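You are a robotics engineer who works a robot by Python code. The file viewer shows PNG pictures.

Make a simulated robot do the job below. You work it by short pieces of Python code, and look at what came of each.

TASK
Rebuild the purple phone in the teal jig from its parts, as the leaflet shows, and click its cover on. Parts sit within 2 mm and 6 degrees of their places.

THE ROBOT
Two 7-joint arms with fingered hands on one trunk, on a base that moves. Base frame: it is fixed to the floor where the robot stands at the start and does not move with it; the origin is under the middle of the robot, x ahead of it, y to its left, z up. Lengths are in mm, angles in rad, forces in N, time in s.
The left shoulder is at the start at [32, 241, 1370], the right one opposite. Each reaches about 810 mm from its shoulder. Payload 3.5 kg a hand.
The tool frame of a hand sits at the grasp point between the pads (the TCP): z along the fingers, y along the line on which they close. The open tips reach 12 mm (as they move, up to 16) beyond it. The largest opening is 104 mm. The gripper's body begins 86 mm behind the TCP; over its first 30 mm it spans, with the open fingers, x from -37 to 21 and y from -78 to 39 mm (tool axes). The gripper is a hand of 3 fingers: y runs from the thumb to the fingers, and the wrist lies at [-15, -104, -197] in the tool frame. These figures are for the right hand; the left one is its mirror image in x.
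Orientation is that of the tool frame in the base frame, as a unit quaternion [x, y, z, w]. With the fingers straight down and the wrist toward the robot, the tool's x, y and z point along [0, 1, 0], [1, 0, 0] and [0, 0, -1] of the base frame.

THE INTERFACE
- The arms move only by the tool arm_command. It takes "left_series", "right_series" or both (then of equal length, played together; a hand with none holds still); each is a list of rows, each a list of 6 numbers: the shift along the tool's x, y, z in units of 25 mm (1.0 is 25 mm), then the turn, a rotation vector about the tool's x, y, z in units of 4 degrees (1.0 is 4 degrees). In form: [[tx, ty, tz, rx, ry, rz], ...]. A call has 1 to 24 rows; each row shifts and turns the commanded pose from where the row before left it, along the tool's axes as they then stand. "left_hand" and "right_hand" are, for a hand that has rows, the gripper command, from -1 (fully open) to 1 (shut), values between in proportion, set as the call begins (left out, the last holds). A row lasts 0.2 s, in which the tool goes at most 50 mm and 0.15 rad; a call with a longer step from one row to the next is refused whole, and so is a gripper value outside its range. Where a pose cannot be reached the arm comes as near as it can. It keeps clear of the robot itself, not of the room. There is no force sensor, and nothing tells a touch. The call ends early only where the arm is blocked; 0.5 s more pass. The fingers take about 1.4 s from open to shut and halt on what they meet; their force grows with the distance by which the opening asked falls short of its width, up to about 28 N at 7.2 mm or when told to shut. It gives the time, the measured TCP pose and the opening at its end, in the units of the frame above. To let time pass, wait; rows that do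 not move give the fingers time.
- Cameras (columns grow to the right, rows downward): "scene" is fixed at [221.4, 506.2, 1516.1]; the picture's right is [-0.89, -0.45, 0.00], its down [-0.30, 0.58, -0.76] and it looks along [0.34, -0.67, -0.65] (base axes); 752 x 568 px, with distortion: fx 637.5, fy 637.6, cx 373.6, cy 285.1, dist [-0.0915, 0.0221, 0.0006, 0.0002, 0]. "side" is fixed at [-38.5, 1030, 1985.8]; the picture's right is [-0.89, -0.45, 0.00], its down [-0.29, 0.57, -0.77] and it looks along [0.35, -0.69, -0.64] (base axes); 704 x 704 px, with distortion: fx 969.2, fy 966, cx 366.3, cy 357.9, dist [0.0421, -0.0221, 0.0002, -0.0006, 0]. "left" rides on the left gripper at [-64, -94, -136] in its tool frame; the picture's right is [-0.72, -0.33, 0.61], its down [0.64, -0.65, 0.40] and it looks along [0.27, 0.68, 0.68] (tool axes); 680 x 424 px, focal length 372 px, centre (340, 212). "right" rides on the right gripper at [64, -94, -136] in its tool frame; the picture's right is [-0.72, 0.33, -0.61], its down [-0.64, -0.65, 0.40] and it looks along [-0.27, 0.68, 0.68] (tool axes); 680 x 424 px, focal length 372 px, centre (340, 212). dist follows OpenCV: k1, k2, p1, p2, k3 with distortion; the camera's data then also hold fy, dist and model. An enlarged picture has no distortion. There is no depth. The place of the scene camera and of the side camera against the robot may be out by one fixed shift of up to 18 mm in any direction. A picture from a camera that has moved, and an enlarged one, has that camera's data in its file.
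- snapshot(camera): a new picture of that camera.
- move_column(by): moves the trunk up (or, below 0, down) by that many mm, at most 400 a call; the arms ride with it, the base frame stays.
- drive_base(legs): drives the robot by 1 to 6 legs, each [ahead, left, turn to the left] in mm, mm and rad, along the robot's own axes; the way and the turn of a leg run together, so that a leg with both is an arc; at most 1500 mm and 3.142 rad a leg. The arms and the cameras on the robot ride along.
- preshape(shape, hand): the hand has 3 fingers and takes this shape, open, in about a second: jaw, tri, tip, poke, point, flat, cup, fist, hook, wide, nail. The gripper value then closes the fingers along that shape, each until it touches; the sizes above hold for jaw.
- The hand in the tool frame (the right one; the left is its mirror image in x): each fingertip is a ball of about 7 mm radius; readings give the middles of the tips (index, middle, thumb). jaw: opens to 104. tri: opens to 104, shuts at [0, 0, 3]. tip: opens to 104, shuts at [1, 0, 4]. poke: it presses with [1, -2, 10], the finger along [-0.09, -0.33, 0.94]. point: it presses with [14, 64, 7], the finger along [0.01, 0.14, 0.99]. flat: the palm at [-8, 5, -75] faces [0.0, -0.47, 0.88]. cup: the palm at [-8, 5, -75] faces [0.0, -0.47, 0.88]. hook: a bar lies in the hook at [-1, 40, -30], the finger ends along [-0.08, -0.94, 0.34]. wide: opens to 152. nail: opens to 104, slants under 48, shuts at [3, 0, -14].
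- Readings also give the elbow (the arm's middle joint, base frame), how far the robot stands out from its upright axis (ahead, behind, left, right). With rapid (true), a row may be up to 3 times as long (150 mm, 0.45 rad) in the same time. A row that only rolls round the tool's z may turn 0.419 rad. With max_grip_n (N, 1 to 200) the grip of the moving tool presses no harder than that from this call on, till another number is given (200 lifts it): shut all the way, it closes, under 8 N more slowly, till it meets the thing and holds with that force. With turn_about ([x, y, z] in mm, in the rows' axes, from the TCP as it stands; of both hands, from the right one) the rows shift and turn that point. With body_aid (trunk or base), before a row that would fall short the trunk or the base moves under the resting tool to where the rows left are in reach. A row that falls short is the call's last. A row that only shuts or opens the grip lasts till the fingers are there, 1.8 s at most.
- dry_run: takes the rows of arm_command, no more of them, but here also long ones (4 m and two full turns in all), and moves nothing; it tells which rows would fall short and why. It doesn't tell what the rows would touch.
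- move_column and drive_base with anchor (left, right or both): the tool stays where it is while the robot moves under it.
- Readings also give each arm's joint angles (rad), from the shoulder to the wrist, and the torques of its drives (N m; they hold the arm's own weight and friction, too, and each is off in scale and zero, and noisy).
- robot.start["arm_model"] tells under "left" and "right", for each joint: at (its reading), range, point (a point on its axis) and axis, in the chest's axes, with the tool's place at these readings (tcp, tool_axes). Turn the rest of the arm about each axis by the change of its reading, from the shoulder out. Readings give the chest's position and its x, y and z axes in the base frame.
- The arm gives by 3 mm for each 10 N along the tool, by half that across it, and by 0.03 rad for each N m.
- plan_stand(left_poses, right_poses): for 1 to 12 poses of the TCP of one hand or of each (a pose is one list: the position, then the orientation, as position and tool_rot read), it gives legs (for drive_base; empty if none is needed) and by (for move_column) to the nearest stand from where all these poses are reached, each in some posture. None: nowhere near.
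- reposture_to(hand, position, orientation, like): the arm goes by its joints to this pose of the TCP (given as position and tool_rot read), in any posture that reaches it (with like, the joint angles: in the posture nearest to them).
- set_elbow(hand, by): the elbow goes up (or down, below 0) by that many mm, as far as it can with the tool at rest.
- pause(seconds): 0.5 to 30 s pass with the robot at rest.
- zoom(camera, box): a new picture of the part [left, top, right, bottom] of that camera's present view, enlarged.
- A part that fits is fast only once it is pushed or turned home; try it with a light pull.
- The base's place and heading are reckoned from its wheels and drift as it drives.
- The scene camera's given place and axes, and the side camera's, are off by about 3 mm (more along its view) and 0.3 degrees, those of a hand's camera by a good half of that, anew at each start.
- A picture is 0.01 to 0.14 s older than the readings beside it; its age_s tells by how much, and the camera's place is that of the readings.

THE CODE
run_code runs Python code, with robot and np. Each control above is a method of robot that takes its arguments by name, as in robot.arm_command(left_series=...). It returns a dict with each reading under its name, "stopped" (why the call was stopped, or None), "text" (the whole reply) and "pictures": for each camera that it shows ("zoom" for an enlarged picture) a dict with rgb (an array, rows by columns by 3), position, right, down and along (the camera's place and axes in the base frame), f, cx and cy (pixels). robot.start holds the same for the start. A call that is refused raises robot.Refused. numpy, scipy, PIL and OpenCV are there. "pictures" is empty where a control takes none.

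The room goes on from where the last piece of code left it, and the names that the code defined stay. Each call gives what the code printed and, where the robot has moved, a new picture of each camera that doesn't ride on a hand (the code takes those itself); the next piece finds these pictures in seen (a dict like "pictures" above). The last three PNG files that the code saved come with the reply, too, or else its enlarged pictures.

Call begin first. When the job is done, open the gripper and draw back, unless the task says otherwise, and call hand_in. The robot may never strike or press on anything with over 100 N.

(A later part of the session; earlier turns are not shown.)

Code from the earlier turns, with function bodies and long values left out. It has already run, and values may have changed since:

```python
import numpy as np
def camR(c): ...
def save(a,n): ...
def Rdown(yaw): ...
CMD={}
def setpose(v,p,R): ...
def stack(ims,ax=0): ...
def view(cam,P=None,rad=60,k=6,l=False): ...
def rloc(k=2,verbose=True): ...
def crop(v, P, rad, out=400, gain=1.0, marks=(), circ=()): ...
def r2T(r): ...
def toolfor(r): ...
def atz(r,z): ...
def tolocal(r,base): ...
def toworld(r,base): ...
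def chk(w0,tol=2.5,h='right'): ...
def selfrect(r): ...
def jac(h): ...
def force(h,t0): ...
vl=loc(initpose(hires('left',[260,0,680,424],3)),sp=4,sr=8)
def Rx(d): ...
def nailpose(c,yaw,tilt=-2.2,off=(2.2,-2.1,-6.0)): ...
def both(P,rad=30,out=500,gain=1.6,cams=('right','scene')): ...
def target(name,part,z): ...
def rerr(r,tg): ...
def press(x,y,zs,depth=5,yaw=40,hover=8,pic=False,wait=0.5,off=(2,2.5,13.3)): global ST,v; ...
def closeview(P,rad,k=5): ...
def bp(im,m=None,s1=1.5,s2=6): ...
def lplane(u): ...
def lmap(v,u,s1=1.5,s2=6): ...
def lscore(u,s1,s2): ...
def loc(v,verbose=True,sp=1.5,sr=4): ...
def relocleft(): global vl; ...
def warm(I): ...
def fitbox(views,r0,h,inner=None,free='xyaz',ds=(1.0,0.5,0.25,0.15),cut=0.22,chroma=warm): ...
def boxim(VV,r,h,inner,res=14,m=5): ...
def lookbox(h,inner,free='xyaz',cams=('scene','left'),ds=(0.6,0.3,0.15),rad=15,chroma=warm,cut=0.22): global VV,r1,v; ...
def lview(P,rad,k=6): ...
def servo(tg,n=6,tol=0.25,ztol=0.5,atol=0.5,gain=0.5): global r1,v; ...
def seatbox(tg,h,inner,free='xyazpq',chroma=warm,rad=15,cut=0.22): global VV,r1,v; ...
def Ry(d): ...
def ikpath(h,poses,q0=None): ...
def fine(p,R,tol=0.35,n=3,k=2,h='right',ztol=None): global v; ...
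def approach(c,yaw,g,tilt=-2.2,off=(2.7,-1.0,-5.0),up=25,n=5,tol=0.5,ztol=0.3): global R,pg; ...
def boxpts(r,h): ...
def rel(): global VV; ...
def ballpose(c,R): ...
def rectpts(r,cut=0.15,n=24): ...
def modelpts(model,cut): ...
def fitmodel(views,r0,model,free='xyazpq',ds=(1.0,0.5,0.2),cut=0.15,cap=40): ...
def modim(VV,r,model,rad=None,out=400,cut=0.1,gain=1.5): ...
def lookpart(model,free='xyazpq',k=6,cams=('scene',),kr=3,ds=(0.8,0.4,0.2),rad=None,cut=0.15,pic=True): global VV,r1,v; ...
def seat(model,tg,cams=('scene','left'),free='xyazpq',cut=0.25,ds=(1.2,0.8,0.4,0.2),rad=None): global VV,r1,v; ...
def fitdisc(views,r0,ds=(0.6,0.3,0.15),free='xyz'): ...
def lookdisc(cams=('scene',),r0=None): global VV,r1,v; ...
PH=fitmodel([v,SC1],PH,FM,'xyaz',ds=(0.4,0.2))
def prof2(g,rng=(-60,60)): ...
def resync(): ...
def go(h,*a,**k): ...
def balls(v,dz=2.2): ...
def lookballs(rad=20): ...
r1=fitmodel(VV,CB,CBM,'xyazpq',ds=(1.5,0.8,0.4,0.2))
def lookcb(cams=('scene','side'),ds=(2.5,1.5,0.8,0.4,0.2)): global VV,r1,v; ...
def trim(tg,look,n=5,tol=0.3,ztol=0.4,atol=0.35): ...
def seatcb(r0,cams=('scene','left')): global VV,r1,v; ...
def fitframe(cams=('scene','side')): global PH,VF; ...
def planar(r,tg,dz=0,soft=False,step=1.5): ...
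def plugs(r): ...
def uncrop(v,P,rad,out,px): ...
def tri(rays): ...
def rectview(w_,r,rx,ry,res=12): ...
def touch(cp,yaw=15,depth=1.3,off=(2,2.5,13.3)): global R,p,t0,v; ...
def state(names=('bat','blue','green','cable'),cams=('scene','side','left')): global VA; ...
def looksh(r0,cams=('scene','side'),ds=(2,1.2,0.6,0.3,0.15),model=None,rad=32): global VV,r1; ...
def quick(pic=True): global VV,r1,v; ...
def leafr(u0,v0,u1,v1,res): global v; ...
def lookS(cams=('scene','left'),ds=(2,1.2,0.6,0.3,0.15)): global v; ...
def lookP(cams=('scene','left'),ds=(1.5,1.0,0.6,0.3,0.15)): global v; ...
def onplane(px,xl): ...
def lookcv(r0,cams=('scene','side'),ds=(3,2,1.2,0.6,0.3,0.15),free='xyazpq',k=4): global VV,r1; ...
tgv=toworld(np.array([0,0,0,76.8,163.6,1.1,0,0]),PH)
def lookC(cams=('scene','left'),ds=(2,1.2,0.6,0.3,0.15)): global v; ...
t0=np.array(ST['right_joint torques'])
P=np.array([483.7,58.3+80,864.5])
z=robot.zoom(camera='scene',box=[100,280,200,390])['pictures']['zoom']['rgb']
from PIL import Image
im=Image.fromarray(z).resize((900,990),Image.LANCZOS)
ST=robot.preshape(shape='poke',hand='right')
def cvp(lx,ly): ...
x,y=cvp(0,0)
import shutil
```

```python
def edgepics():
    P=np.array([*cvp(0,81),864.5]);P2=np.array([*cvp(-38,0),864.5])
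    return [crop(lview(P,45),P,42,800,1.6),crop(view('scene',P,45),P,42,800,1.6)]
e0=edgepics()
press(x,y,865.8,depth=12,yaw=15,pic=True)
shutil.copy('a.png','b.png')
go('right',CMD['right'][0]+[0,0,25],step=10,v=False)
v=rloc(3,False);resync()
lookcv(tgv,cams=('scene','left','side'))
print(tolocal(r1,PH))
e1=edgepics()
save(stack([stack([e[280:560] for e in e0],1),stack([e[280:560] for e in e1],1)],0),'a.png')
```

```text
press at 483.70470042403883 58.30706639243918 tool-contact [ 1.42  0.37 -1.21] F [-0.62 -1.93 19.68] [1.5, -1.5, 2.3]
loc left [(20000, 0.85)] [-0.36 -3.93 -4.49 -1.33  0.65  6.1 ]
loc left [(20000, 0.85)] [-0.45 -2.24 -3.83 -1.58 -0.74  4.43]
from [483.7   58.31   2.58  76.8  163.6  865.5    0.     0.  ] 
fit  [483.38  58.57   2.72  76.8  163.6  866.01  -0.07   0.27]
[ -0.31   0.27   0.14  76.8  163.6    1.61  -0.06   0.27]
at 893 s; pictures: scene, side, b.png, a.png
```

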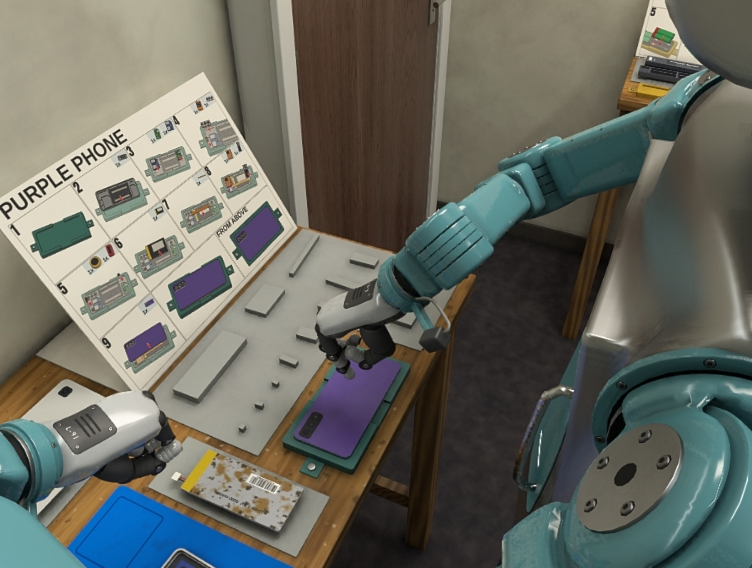

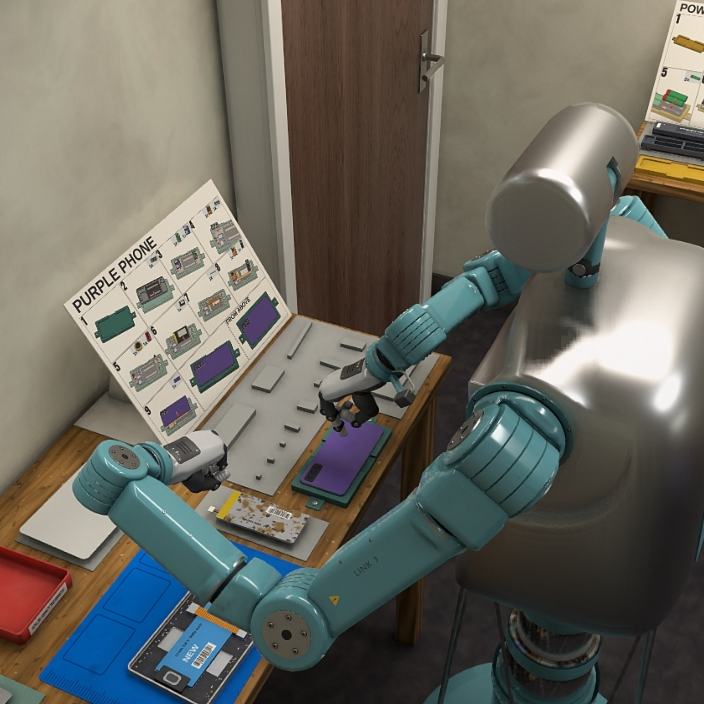

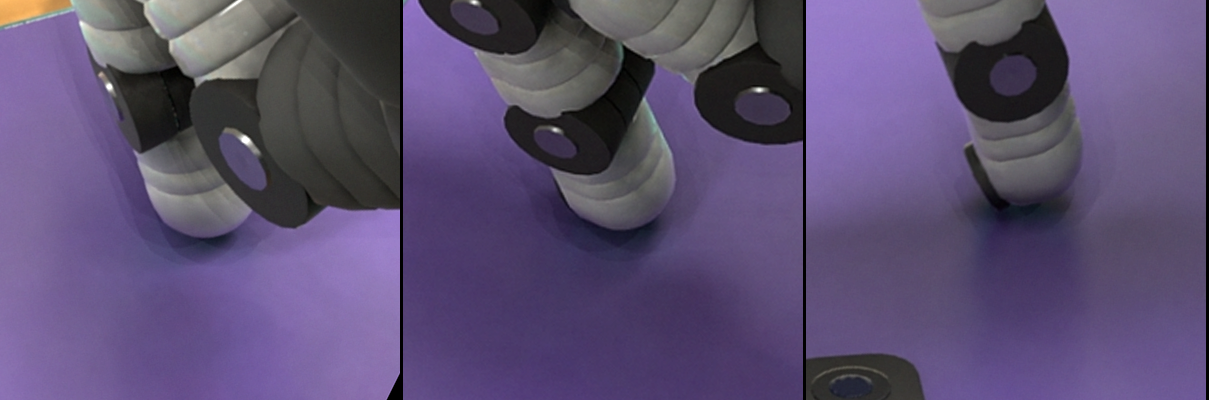

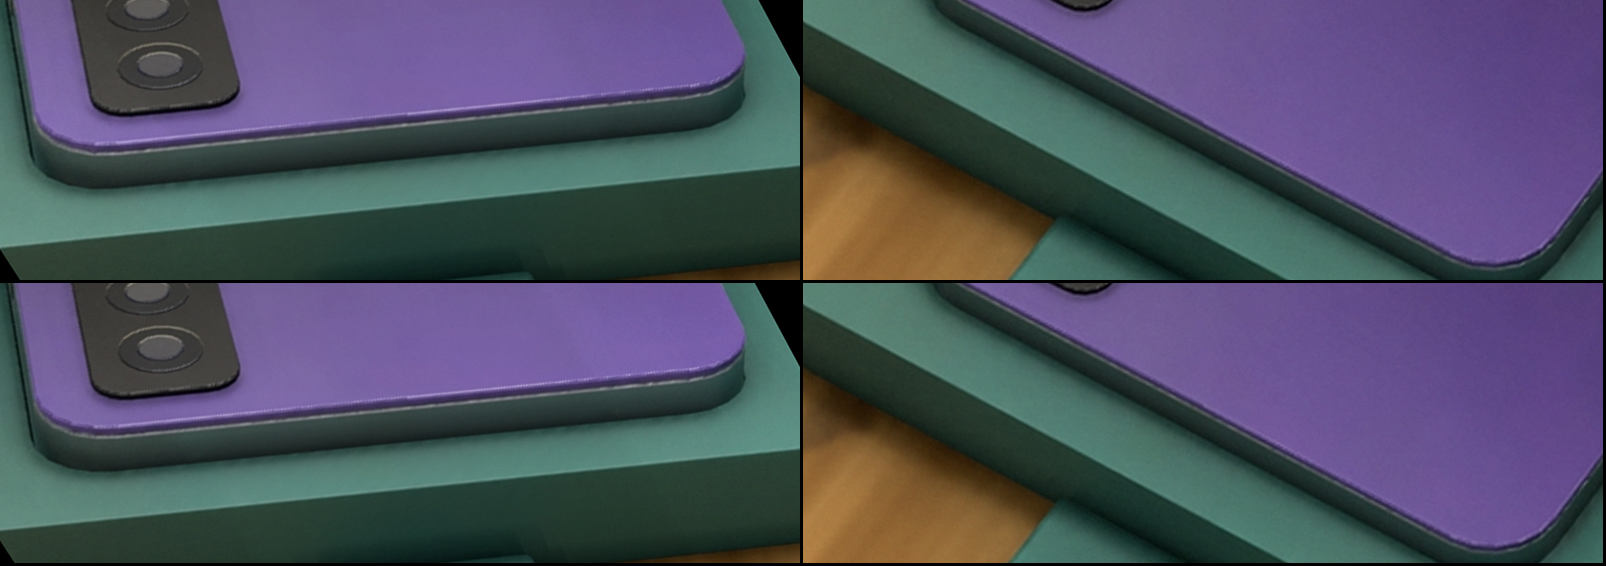

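```python
for lx,ly in [(0,62),(0,-62)]:
    x,y=cvp(lx,ly)
    press(x,y,865.8,depth=11,yaw=15)
go('right',CMD['right'][0]+[0,0,25],step=10,v=False)
x,y=cvp(0,-10)
go('right',[x,y,925],step=20,v=False)
v=rloc(3,False);resync()
lookcv(tgv,cams=('scene','left','side'))
print(tolocal(r1,PH))
e2=edgepics()
save(stack([stack([e[280:560] for e in e0],1),stack([e[280:560] for e in e2],1)],0),'b.png')
```

```text
press at 480.9187089926137 120.24444001890178 tool-contact [ 3.6   1.54 -1.97] F [ 5.69 -0.28 16.88] [2.7, -2.6, 0.7]
press at 486.490691855464 -3.6303072340234195 tool-contact [ 2.11  0.31 -1.61] F [ 0.64 -0.24 17.52] [2.9, -2.3, 1.8]
loc left [(20000, 0.86)] [ 0.02 -1.74 -3.61 -3.18  0.04  4.31]
from [483.7   58.31   2.58  76.8  163.6  865.5    0.     0.  ] 
fit  [483.75  58.44   2.89  76.8  163.6  866.04  -0.09   0.25]
[  0.06   0.13   0.31  76.8  163.6    1.63  -0.08   0.25]
at 911 s; pictures: scene, side, a.png, b.png
```

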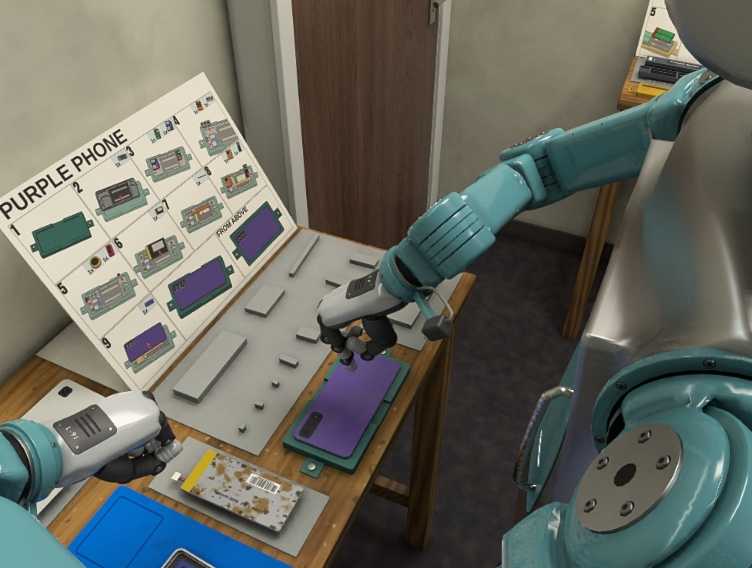

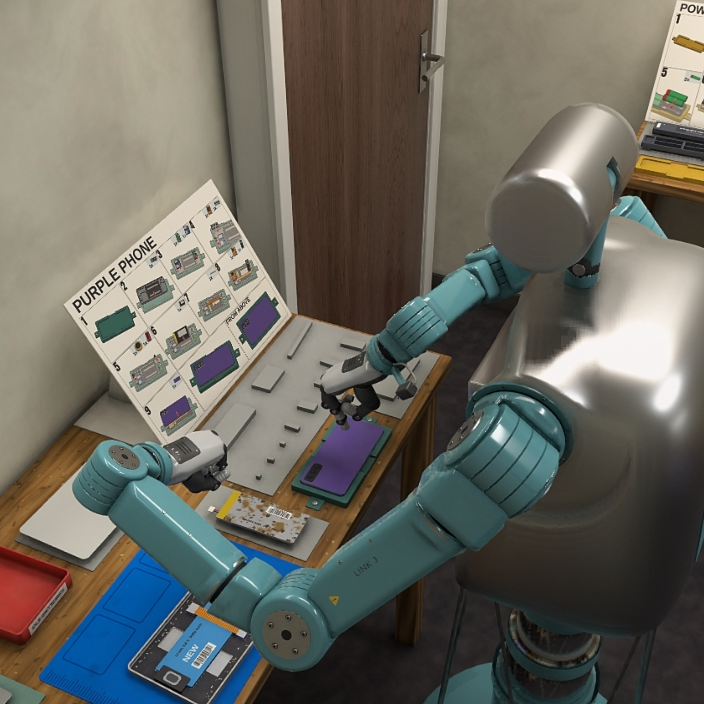

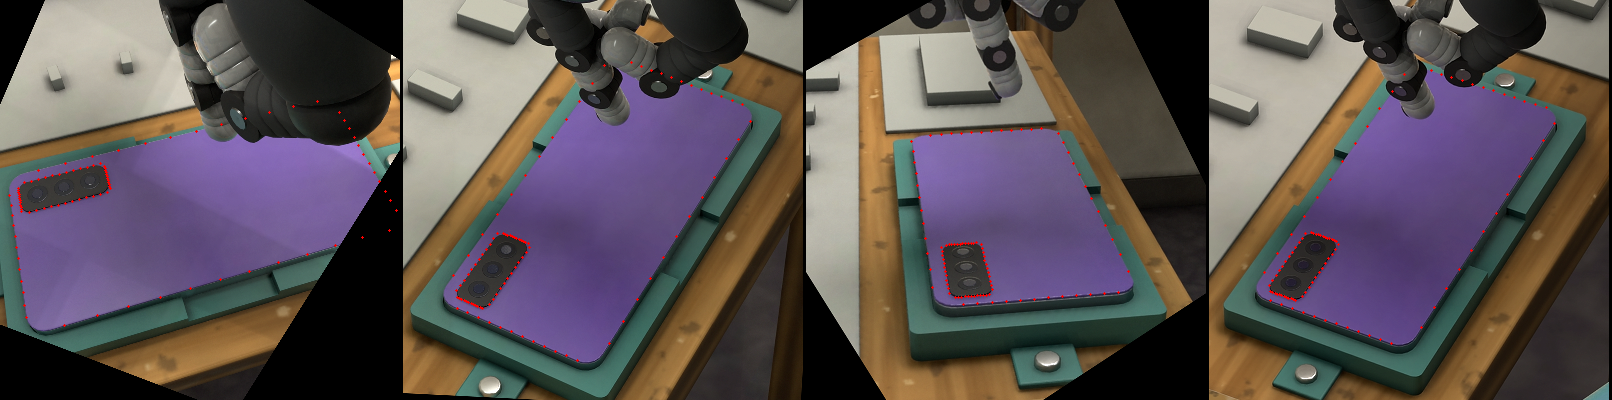

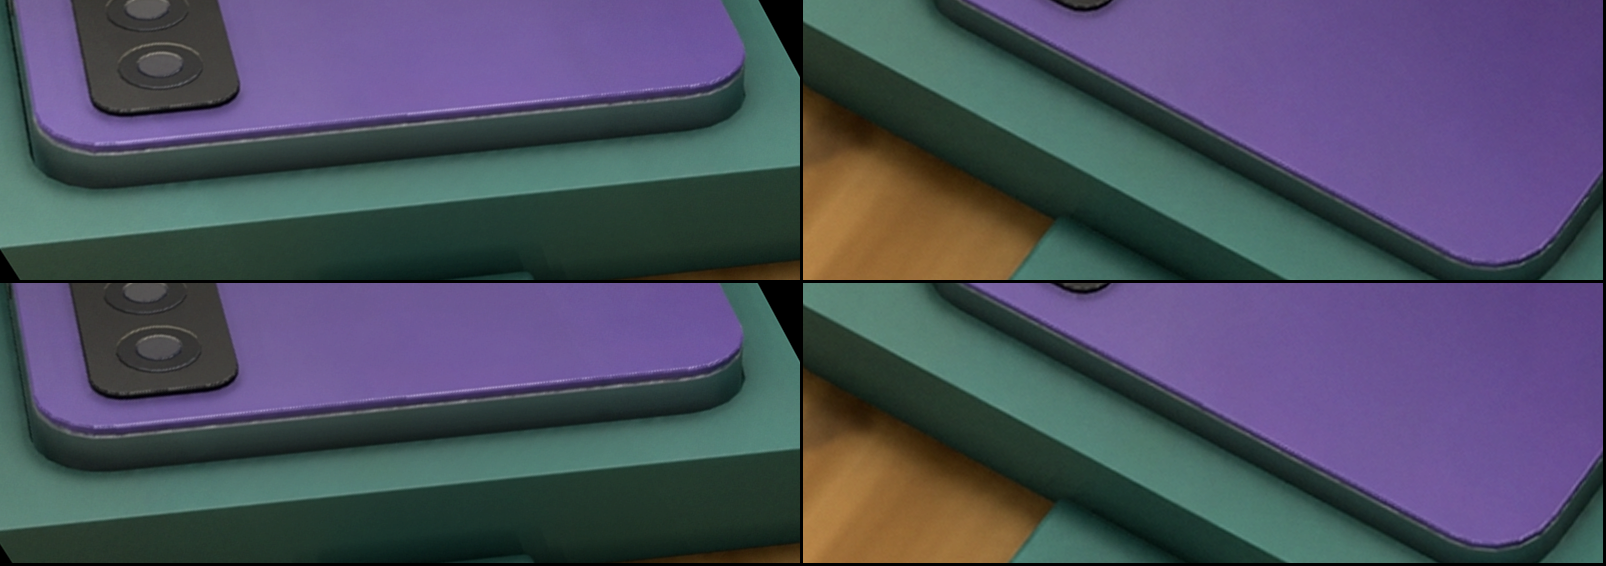

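```python
ims=[]
for lx,ly in [(33,79),(-33,79)]:
    P=np.array([*cvp(lx,ly),864.5])
    ims.append(crop(lview(P,14),P,12,520,2.0))
P=np.array([*cvp(-36,79),864.5]);ims.append(crop(view('scene',P,14),P,12,520,2.0))
ims2=[]
for lx,ly in [(-38,76),(-38,18),(-38,-18)]:
    P=np.array([*cvp(lx,ly),864.5]);w_=view('right',P,14,6);setpose(w_,v['position'],camR(v))
    ims2.append(crop(w_,P,12,520,2.0))
save(stack([stack(ims,1),stack(ims2,1)],0),'a.png')
print(vl['position'],v['position'])
```

```text
[ 519.44  433.18 1055.  ] [ 375.16   86.05 1060.4 ]
at 911 s; pictures: a.png
```

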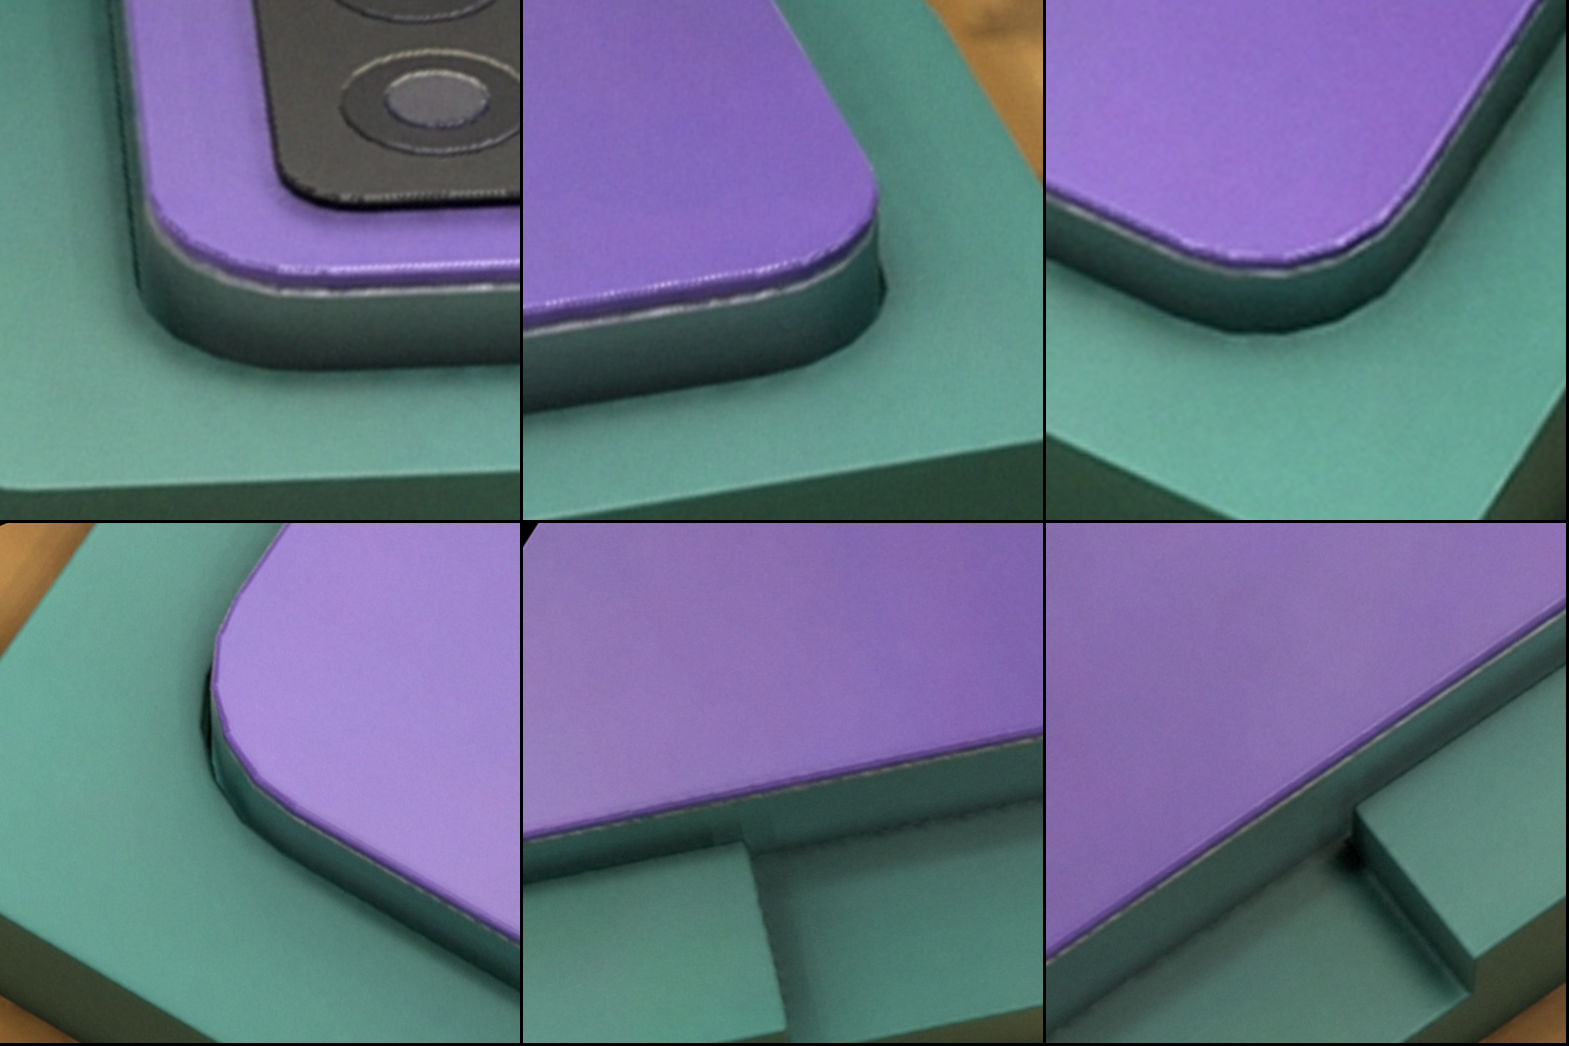

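```python
def seam():
    ims=[]
    for lx,ly in [(33,79),(-33,79)]:
        P=np.array([*cvp(lx,ly),864.5])
        ims.append(crop(lview(P,14),P,9,390,2.0))
    for lx,ly in [(-35,79),(35,79)]:
        P=np.array([*cvp(lx,ly),864.5]);ims.append(crop(view('scene',P,14),P,9,390,2.0))
    return stack(ims,1)
SE=[seam()]
def drag(lx,ly,d,depth=2.5):
    x,y=cvp(lx,ly)
    touch([x,y,865.5],yaw=15,depth=depth)
    go('right',CMD['right'][0]+[d[0],d[1],0],step=1.0,v=False)
    print('F',force('right',t0))
    go('right',CMD['right'][0]+[0,0,14],step=3,v=False)
drag(0,30,[4,4]);SE.append(seam())
drag(0,30,[-4,-4]);SE.append(seam())
save(stack(SE,0),'a.png')
```

```text
fine err [ 0.77  0.45 -0.85] [ 0.18 -0.   -0.07]
fine err [ 0.72  0.51 -0.84] [ 0.18  0.   -0.07]
touch [-0.13  0.66  0.1 ] [ 1.45 -0.26  2.15] [1.4, 0.0, 2.9]
F [-0.7  -2.59  1.75]
loc left [(20000, 0.84)] [-0.05 -1.88 -3.62 -3.39 -0.22  4.19]
fine err [ 0.4  -0.61 -0.04] [-0.23 -0.25  0.41]
touch [-0.59  0.12 -0.08] [-0.57 -1.2   3.19] [1.9, 1.0, 3.0]
F [-0.08  2.62  5.51]
loc left [(20000, 0.84)] [-0.04 -1.82 -3.62 -3.45 -0.18  4.31]
at 925 s; pictures: scene, side, a.png
```

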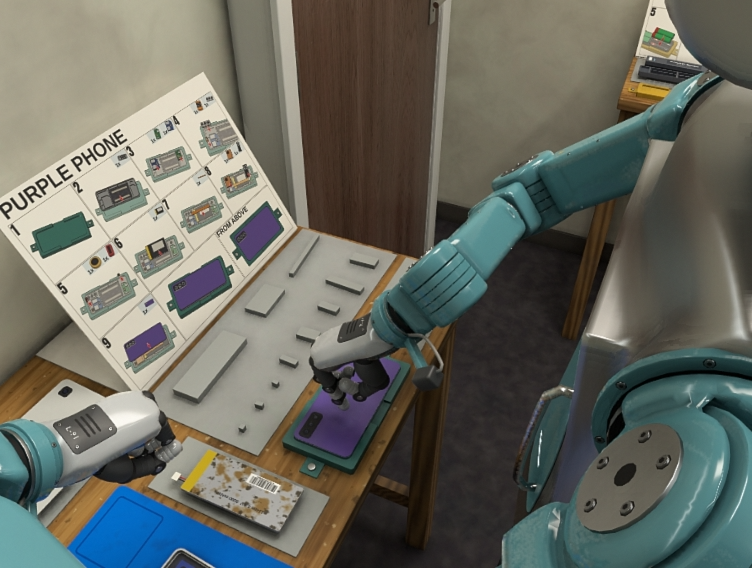

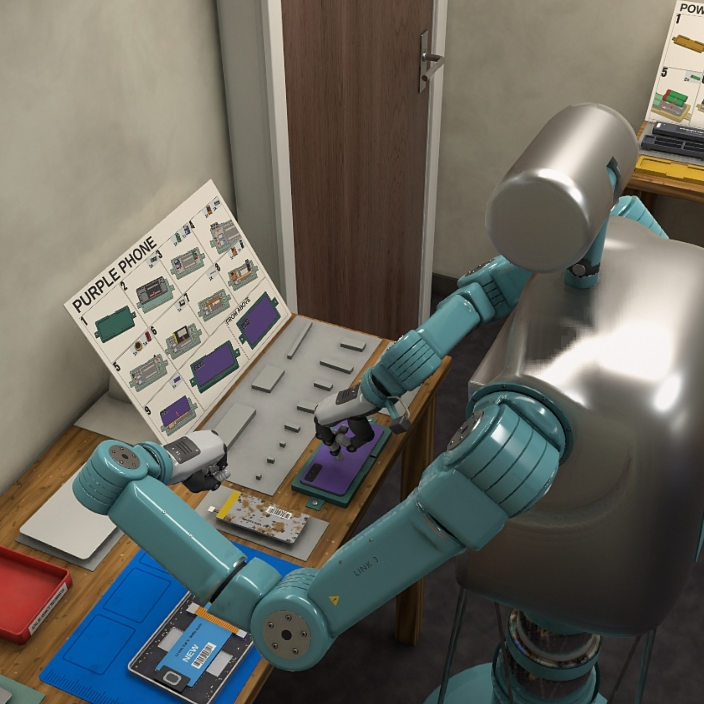

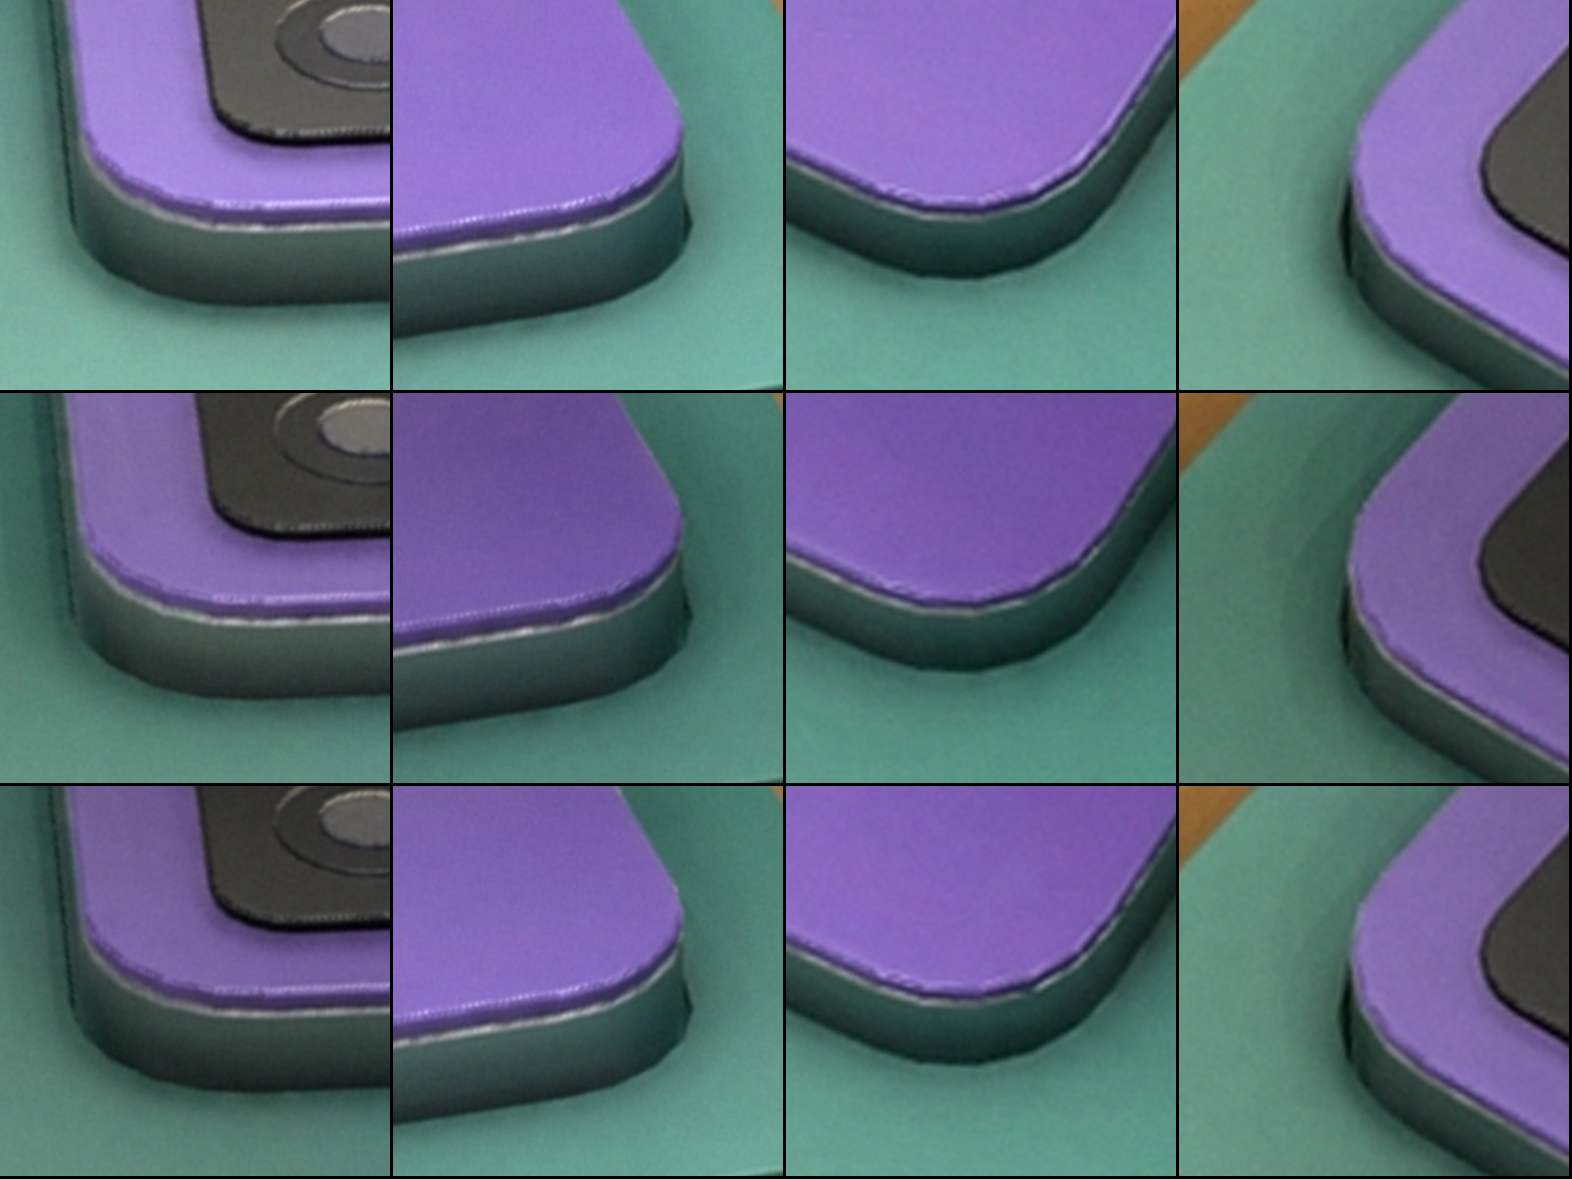

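```python
def cvfit():
    global v
    v=rloc(3,False);resync()
    import io,contextlib
    with contextlib.redirect_stdout(io.StringIO()):
        lookcv(tgv,cams=('scene','left','side'))
    print('cover',tolocal(r1,PH))
SE=[]
drag(0,40,[-10,-3],depth=4);go('right',CMD['right'][0]+[0,0,25],step=10,v=False);cvfit();SE.append(seam())
drag(0,40,[10,3],depth=4);go('right',CMD['right'][0]+[0,0,25],step=10,v=False);cvfit();SE.append(seam())
drag(0,30,[0,-10],depth=4);go('right',CMD['right'][0]+[0,0,25],step=10,v=False);cvfit();SE.append(seam())
save(stack(SE,0),'a.png')
```

```text
fine err [ 0.36 -0.47  0.67] [ 0.21  0.04 -0.08]
fine err [ 0.3  -0.12  1.  ] [ 0.21  0.02 -0.07]
touch [ 1.64  0.5  -0.35] [ 1.07 -3.22  8.45] [1.8, -1.0, 2.4]
F [ 1.93 -0.2   6.92]
cover [ -0.17   0.26   0.28  76.8  163.6    1.64  -0.09   0.25]
fine err [-0.8  -0.13 -0.17] [-0.35 -0.07 -0.04]
touch [ 2.03  0.66 -0.3 ] [1.33 0.68 6.33] [1.6, -1.0, 3.0]
F [-4.71 -2.31  8.93]
cover [  0.22   0.49   0.1   76.8  163.6    1.65  -0.09   0.26]
fine err [-0.6  -0.51 -1.4 ] [-0.11 -0.53 -0.05]
fine err [ 0.87 -1.33 -0.6 ] [ 0.06  0.02 -0.06]
touch [ 0.09  1.33 -0.9 ] [2.34 1.05 7.06] [2.0, -1.4, 2.1]
F [-0.76  3.93  7.77]
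cover [  0.24  -0.16   0.13  76.8  163.6    1.67  -0.11   0.26]
at 952 s; pictures: scene, side, a.png
```

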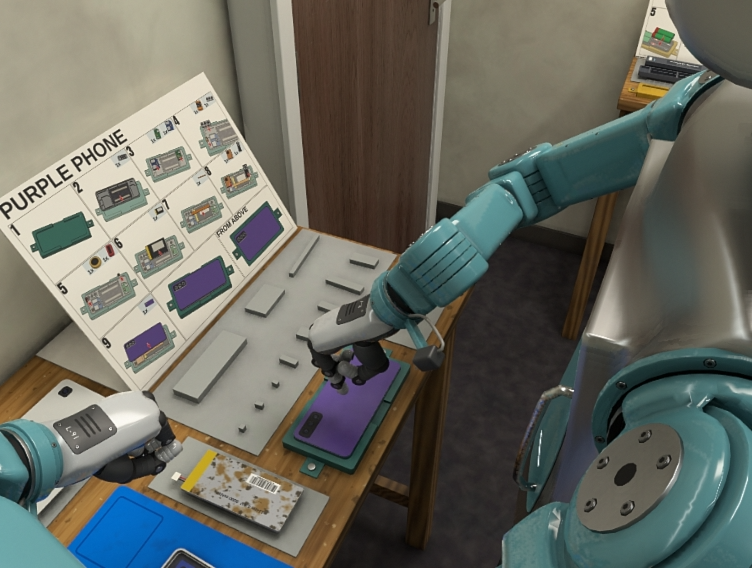

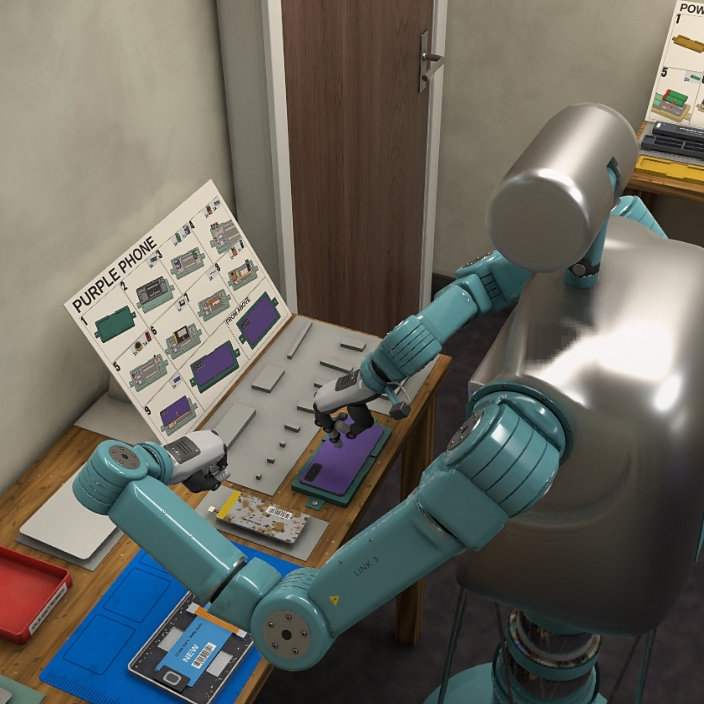

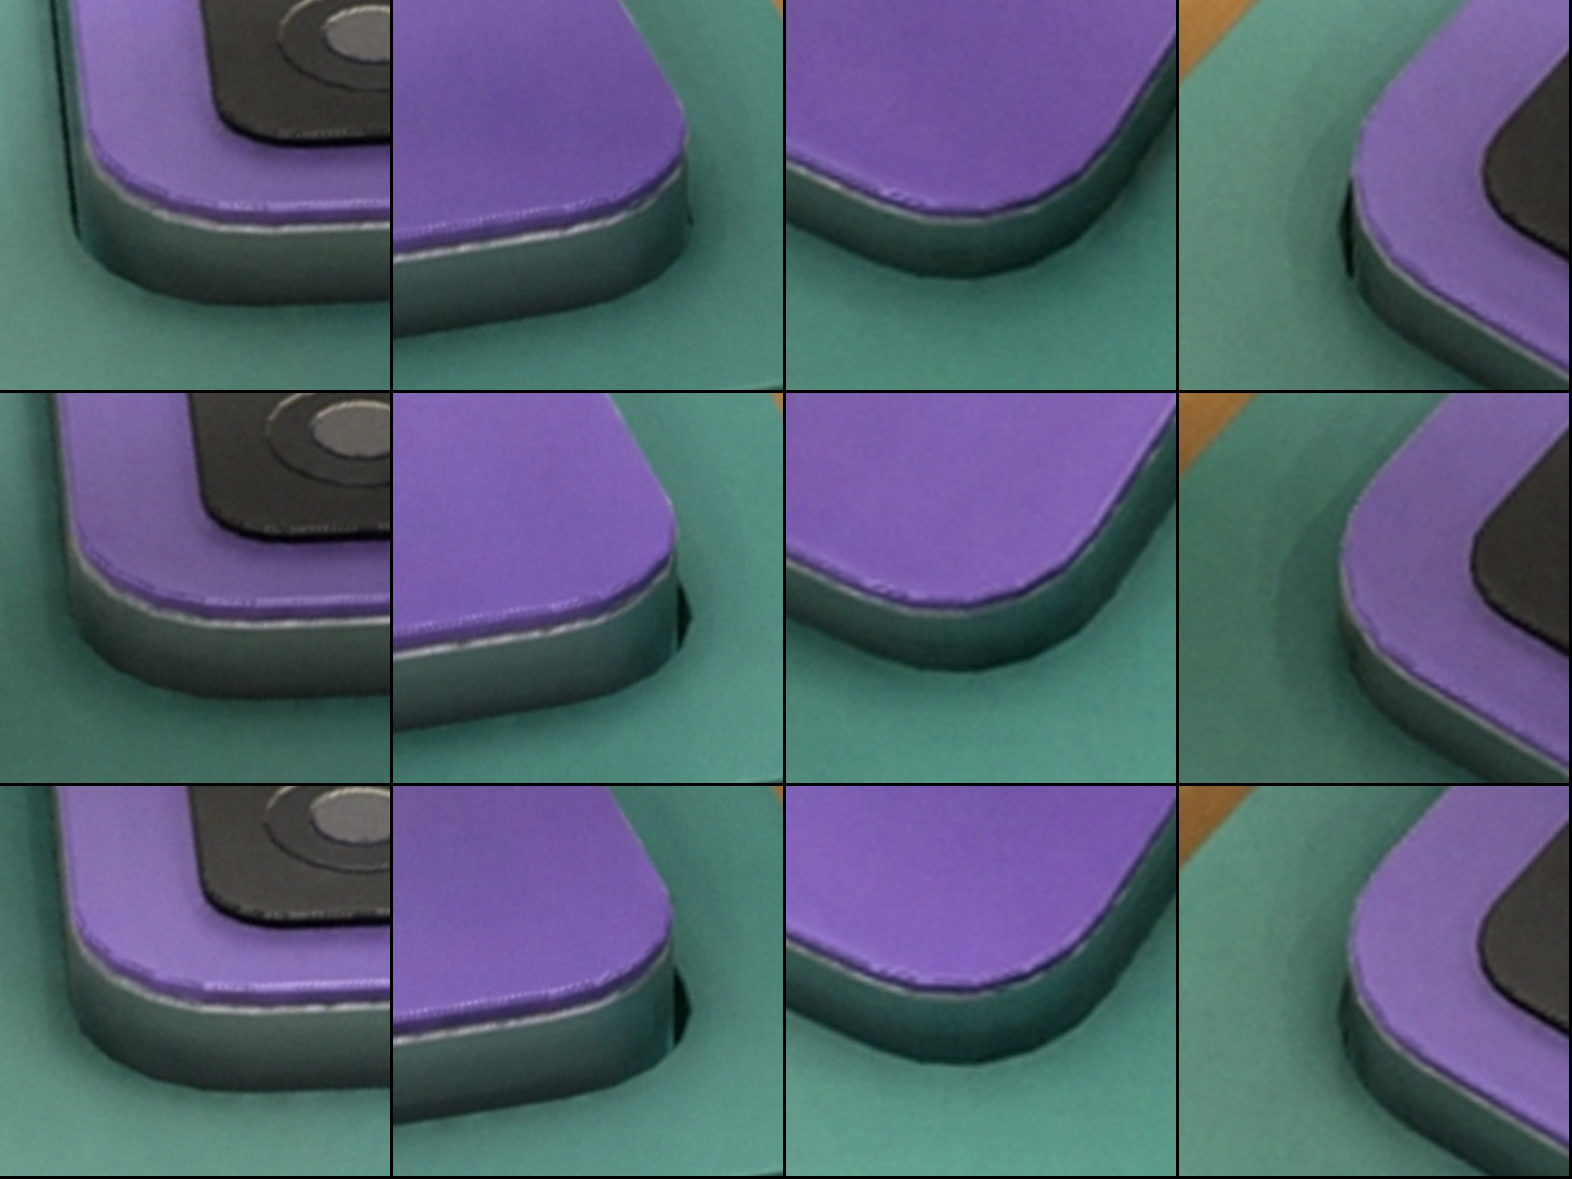

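```python
R=Rdown(2.6)
x,y=cvp(38.4+6.1+5,0)
off=np.array([1.5,0.5,3.3])
p=np.array([x,y,868.9])-R@off
go('right',[p[0],p[1],CMD['right'][0][2]],R,step=20,v=False)
go('right',p+[0,0,18],step=8,v=False)
v=rloc(2,False);resync()
go('right',p+[0,0,5],R,step=4,v=False)
go('right',p,R,step=2,v=False)
fine(p,R,n=3,tol=0.8,ztol=0.5)
print(ST['right_fingertips'][0]);t0=np.array(ST['right_joint torques'])
SE=[seam()]
both(np.array([*cvp(40,0),866]),20,500,cams=('left','scene'))
```

```text
fine err [-0.02 -1.17 -0.09] [ 0.07  0.03 -0.01]
fine err [-0.12 -1.23  0.02] [ 0.11  0.09 -0.01]
fine err [ 0.46 -0.1  -0.44] [0.16 0.04 0.01]
[2.0, 1.1, 3.6]
loc left [(20000, 0.83)] [-0.74 -2.18 -3.9  -1.35  1.49  4.09]
at 957 s; pictures: scene, side, a.png
```

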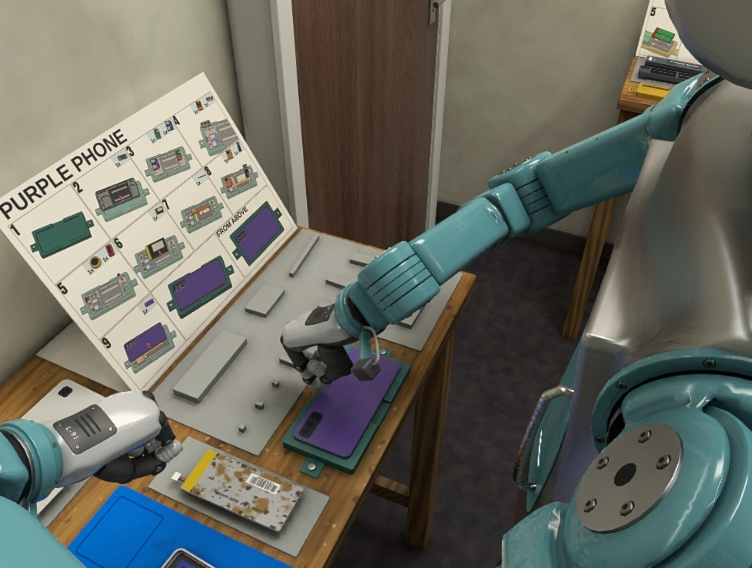

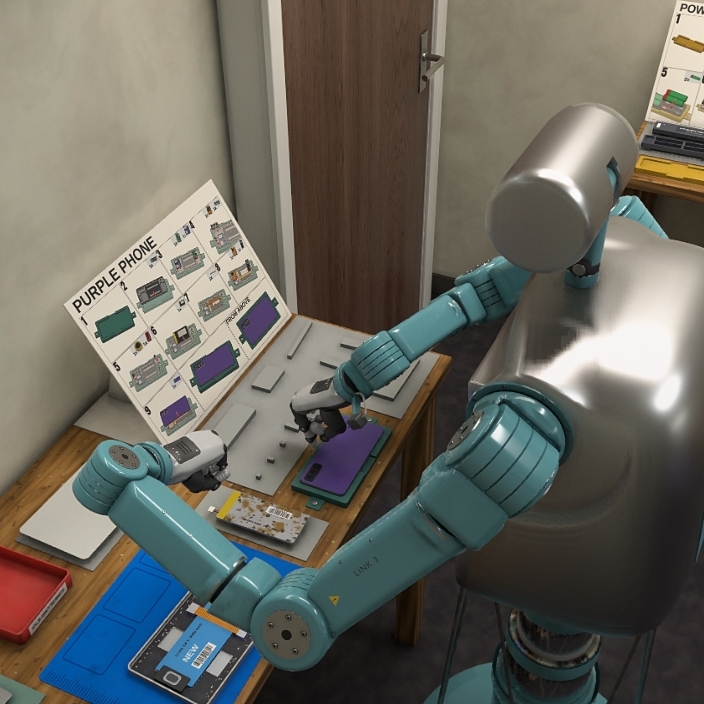

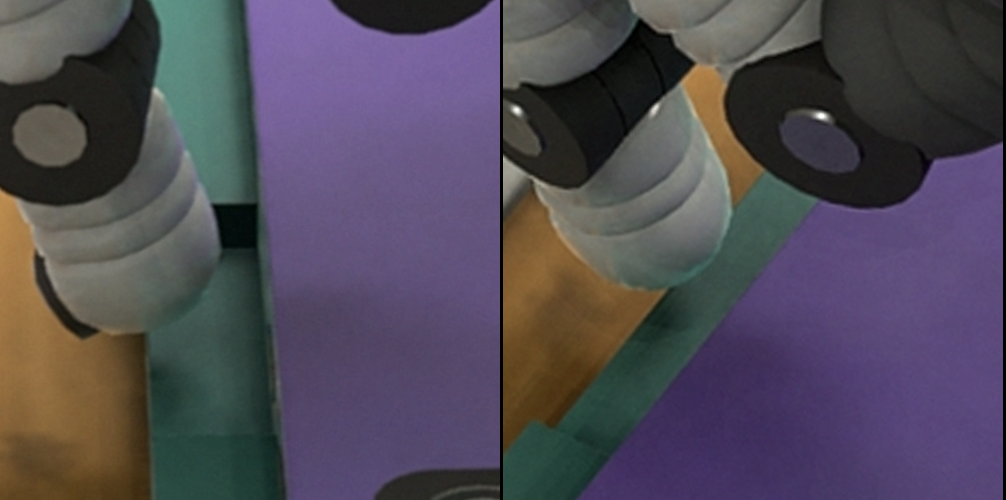

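```python
u=np.array([np.cos(np.radians(2.6)),np.sin(np.radians(2.6)),0])
go('right',CMD['right'][0]-u*7,step=1.5,v=False);print(force('right',t0),ST['right_fingertips'][0])
go('right',CMD['right'][0]-u*4,step=1.0,v=False);print(force('right',t0),ST['right_fingertips'][0])
v=rloc(2);SE.append(seam())
both(np.array([*cvp(40,0),866]),20,500,cams=('left','scene'));shutil.copy('a.png','b.png')
go('right',CMD['right'][0]+u*9,step=2,v=False)
go('right',CMD['right'][0]+[0,0,40],step=8,v=False)
cvfit();SE.append(seam())
save(stack(SE,0),'a.png')
```

```text
[ 0.67 -1.15  1.24] [2.0, 1.1, 3.6]
[ 1.84 -1.81  5.41] [2.0, 1.1, 3.6]
loc right [(16035, 0.95), (2342, 0.94)] [-1.   -0.57  1.37  2.13 -0.36  1.27]
true tool [523.73  58.14 874.57] vs cmd [2.07 1.23 2.41] rot [-0.03 -0.35 -0.1 ]
loc left [(20000, 0.84)] [-0.96 -2.14 -4.02 -1.6  -0.04  4.25]
cover [ -0.41  -0.12   0.11  76.8  163.6    1.63  -0.05   0.42]
at 963 s; pictures: scene, side, b.png, a.png
```

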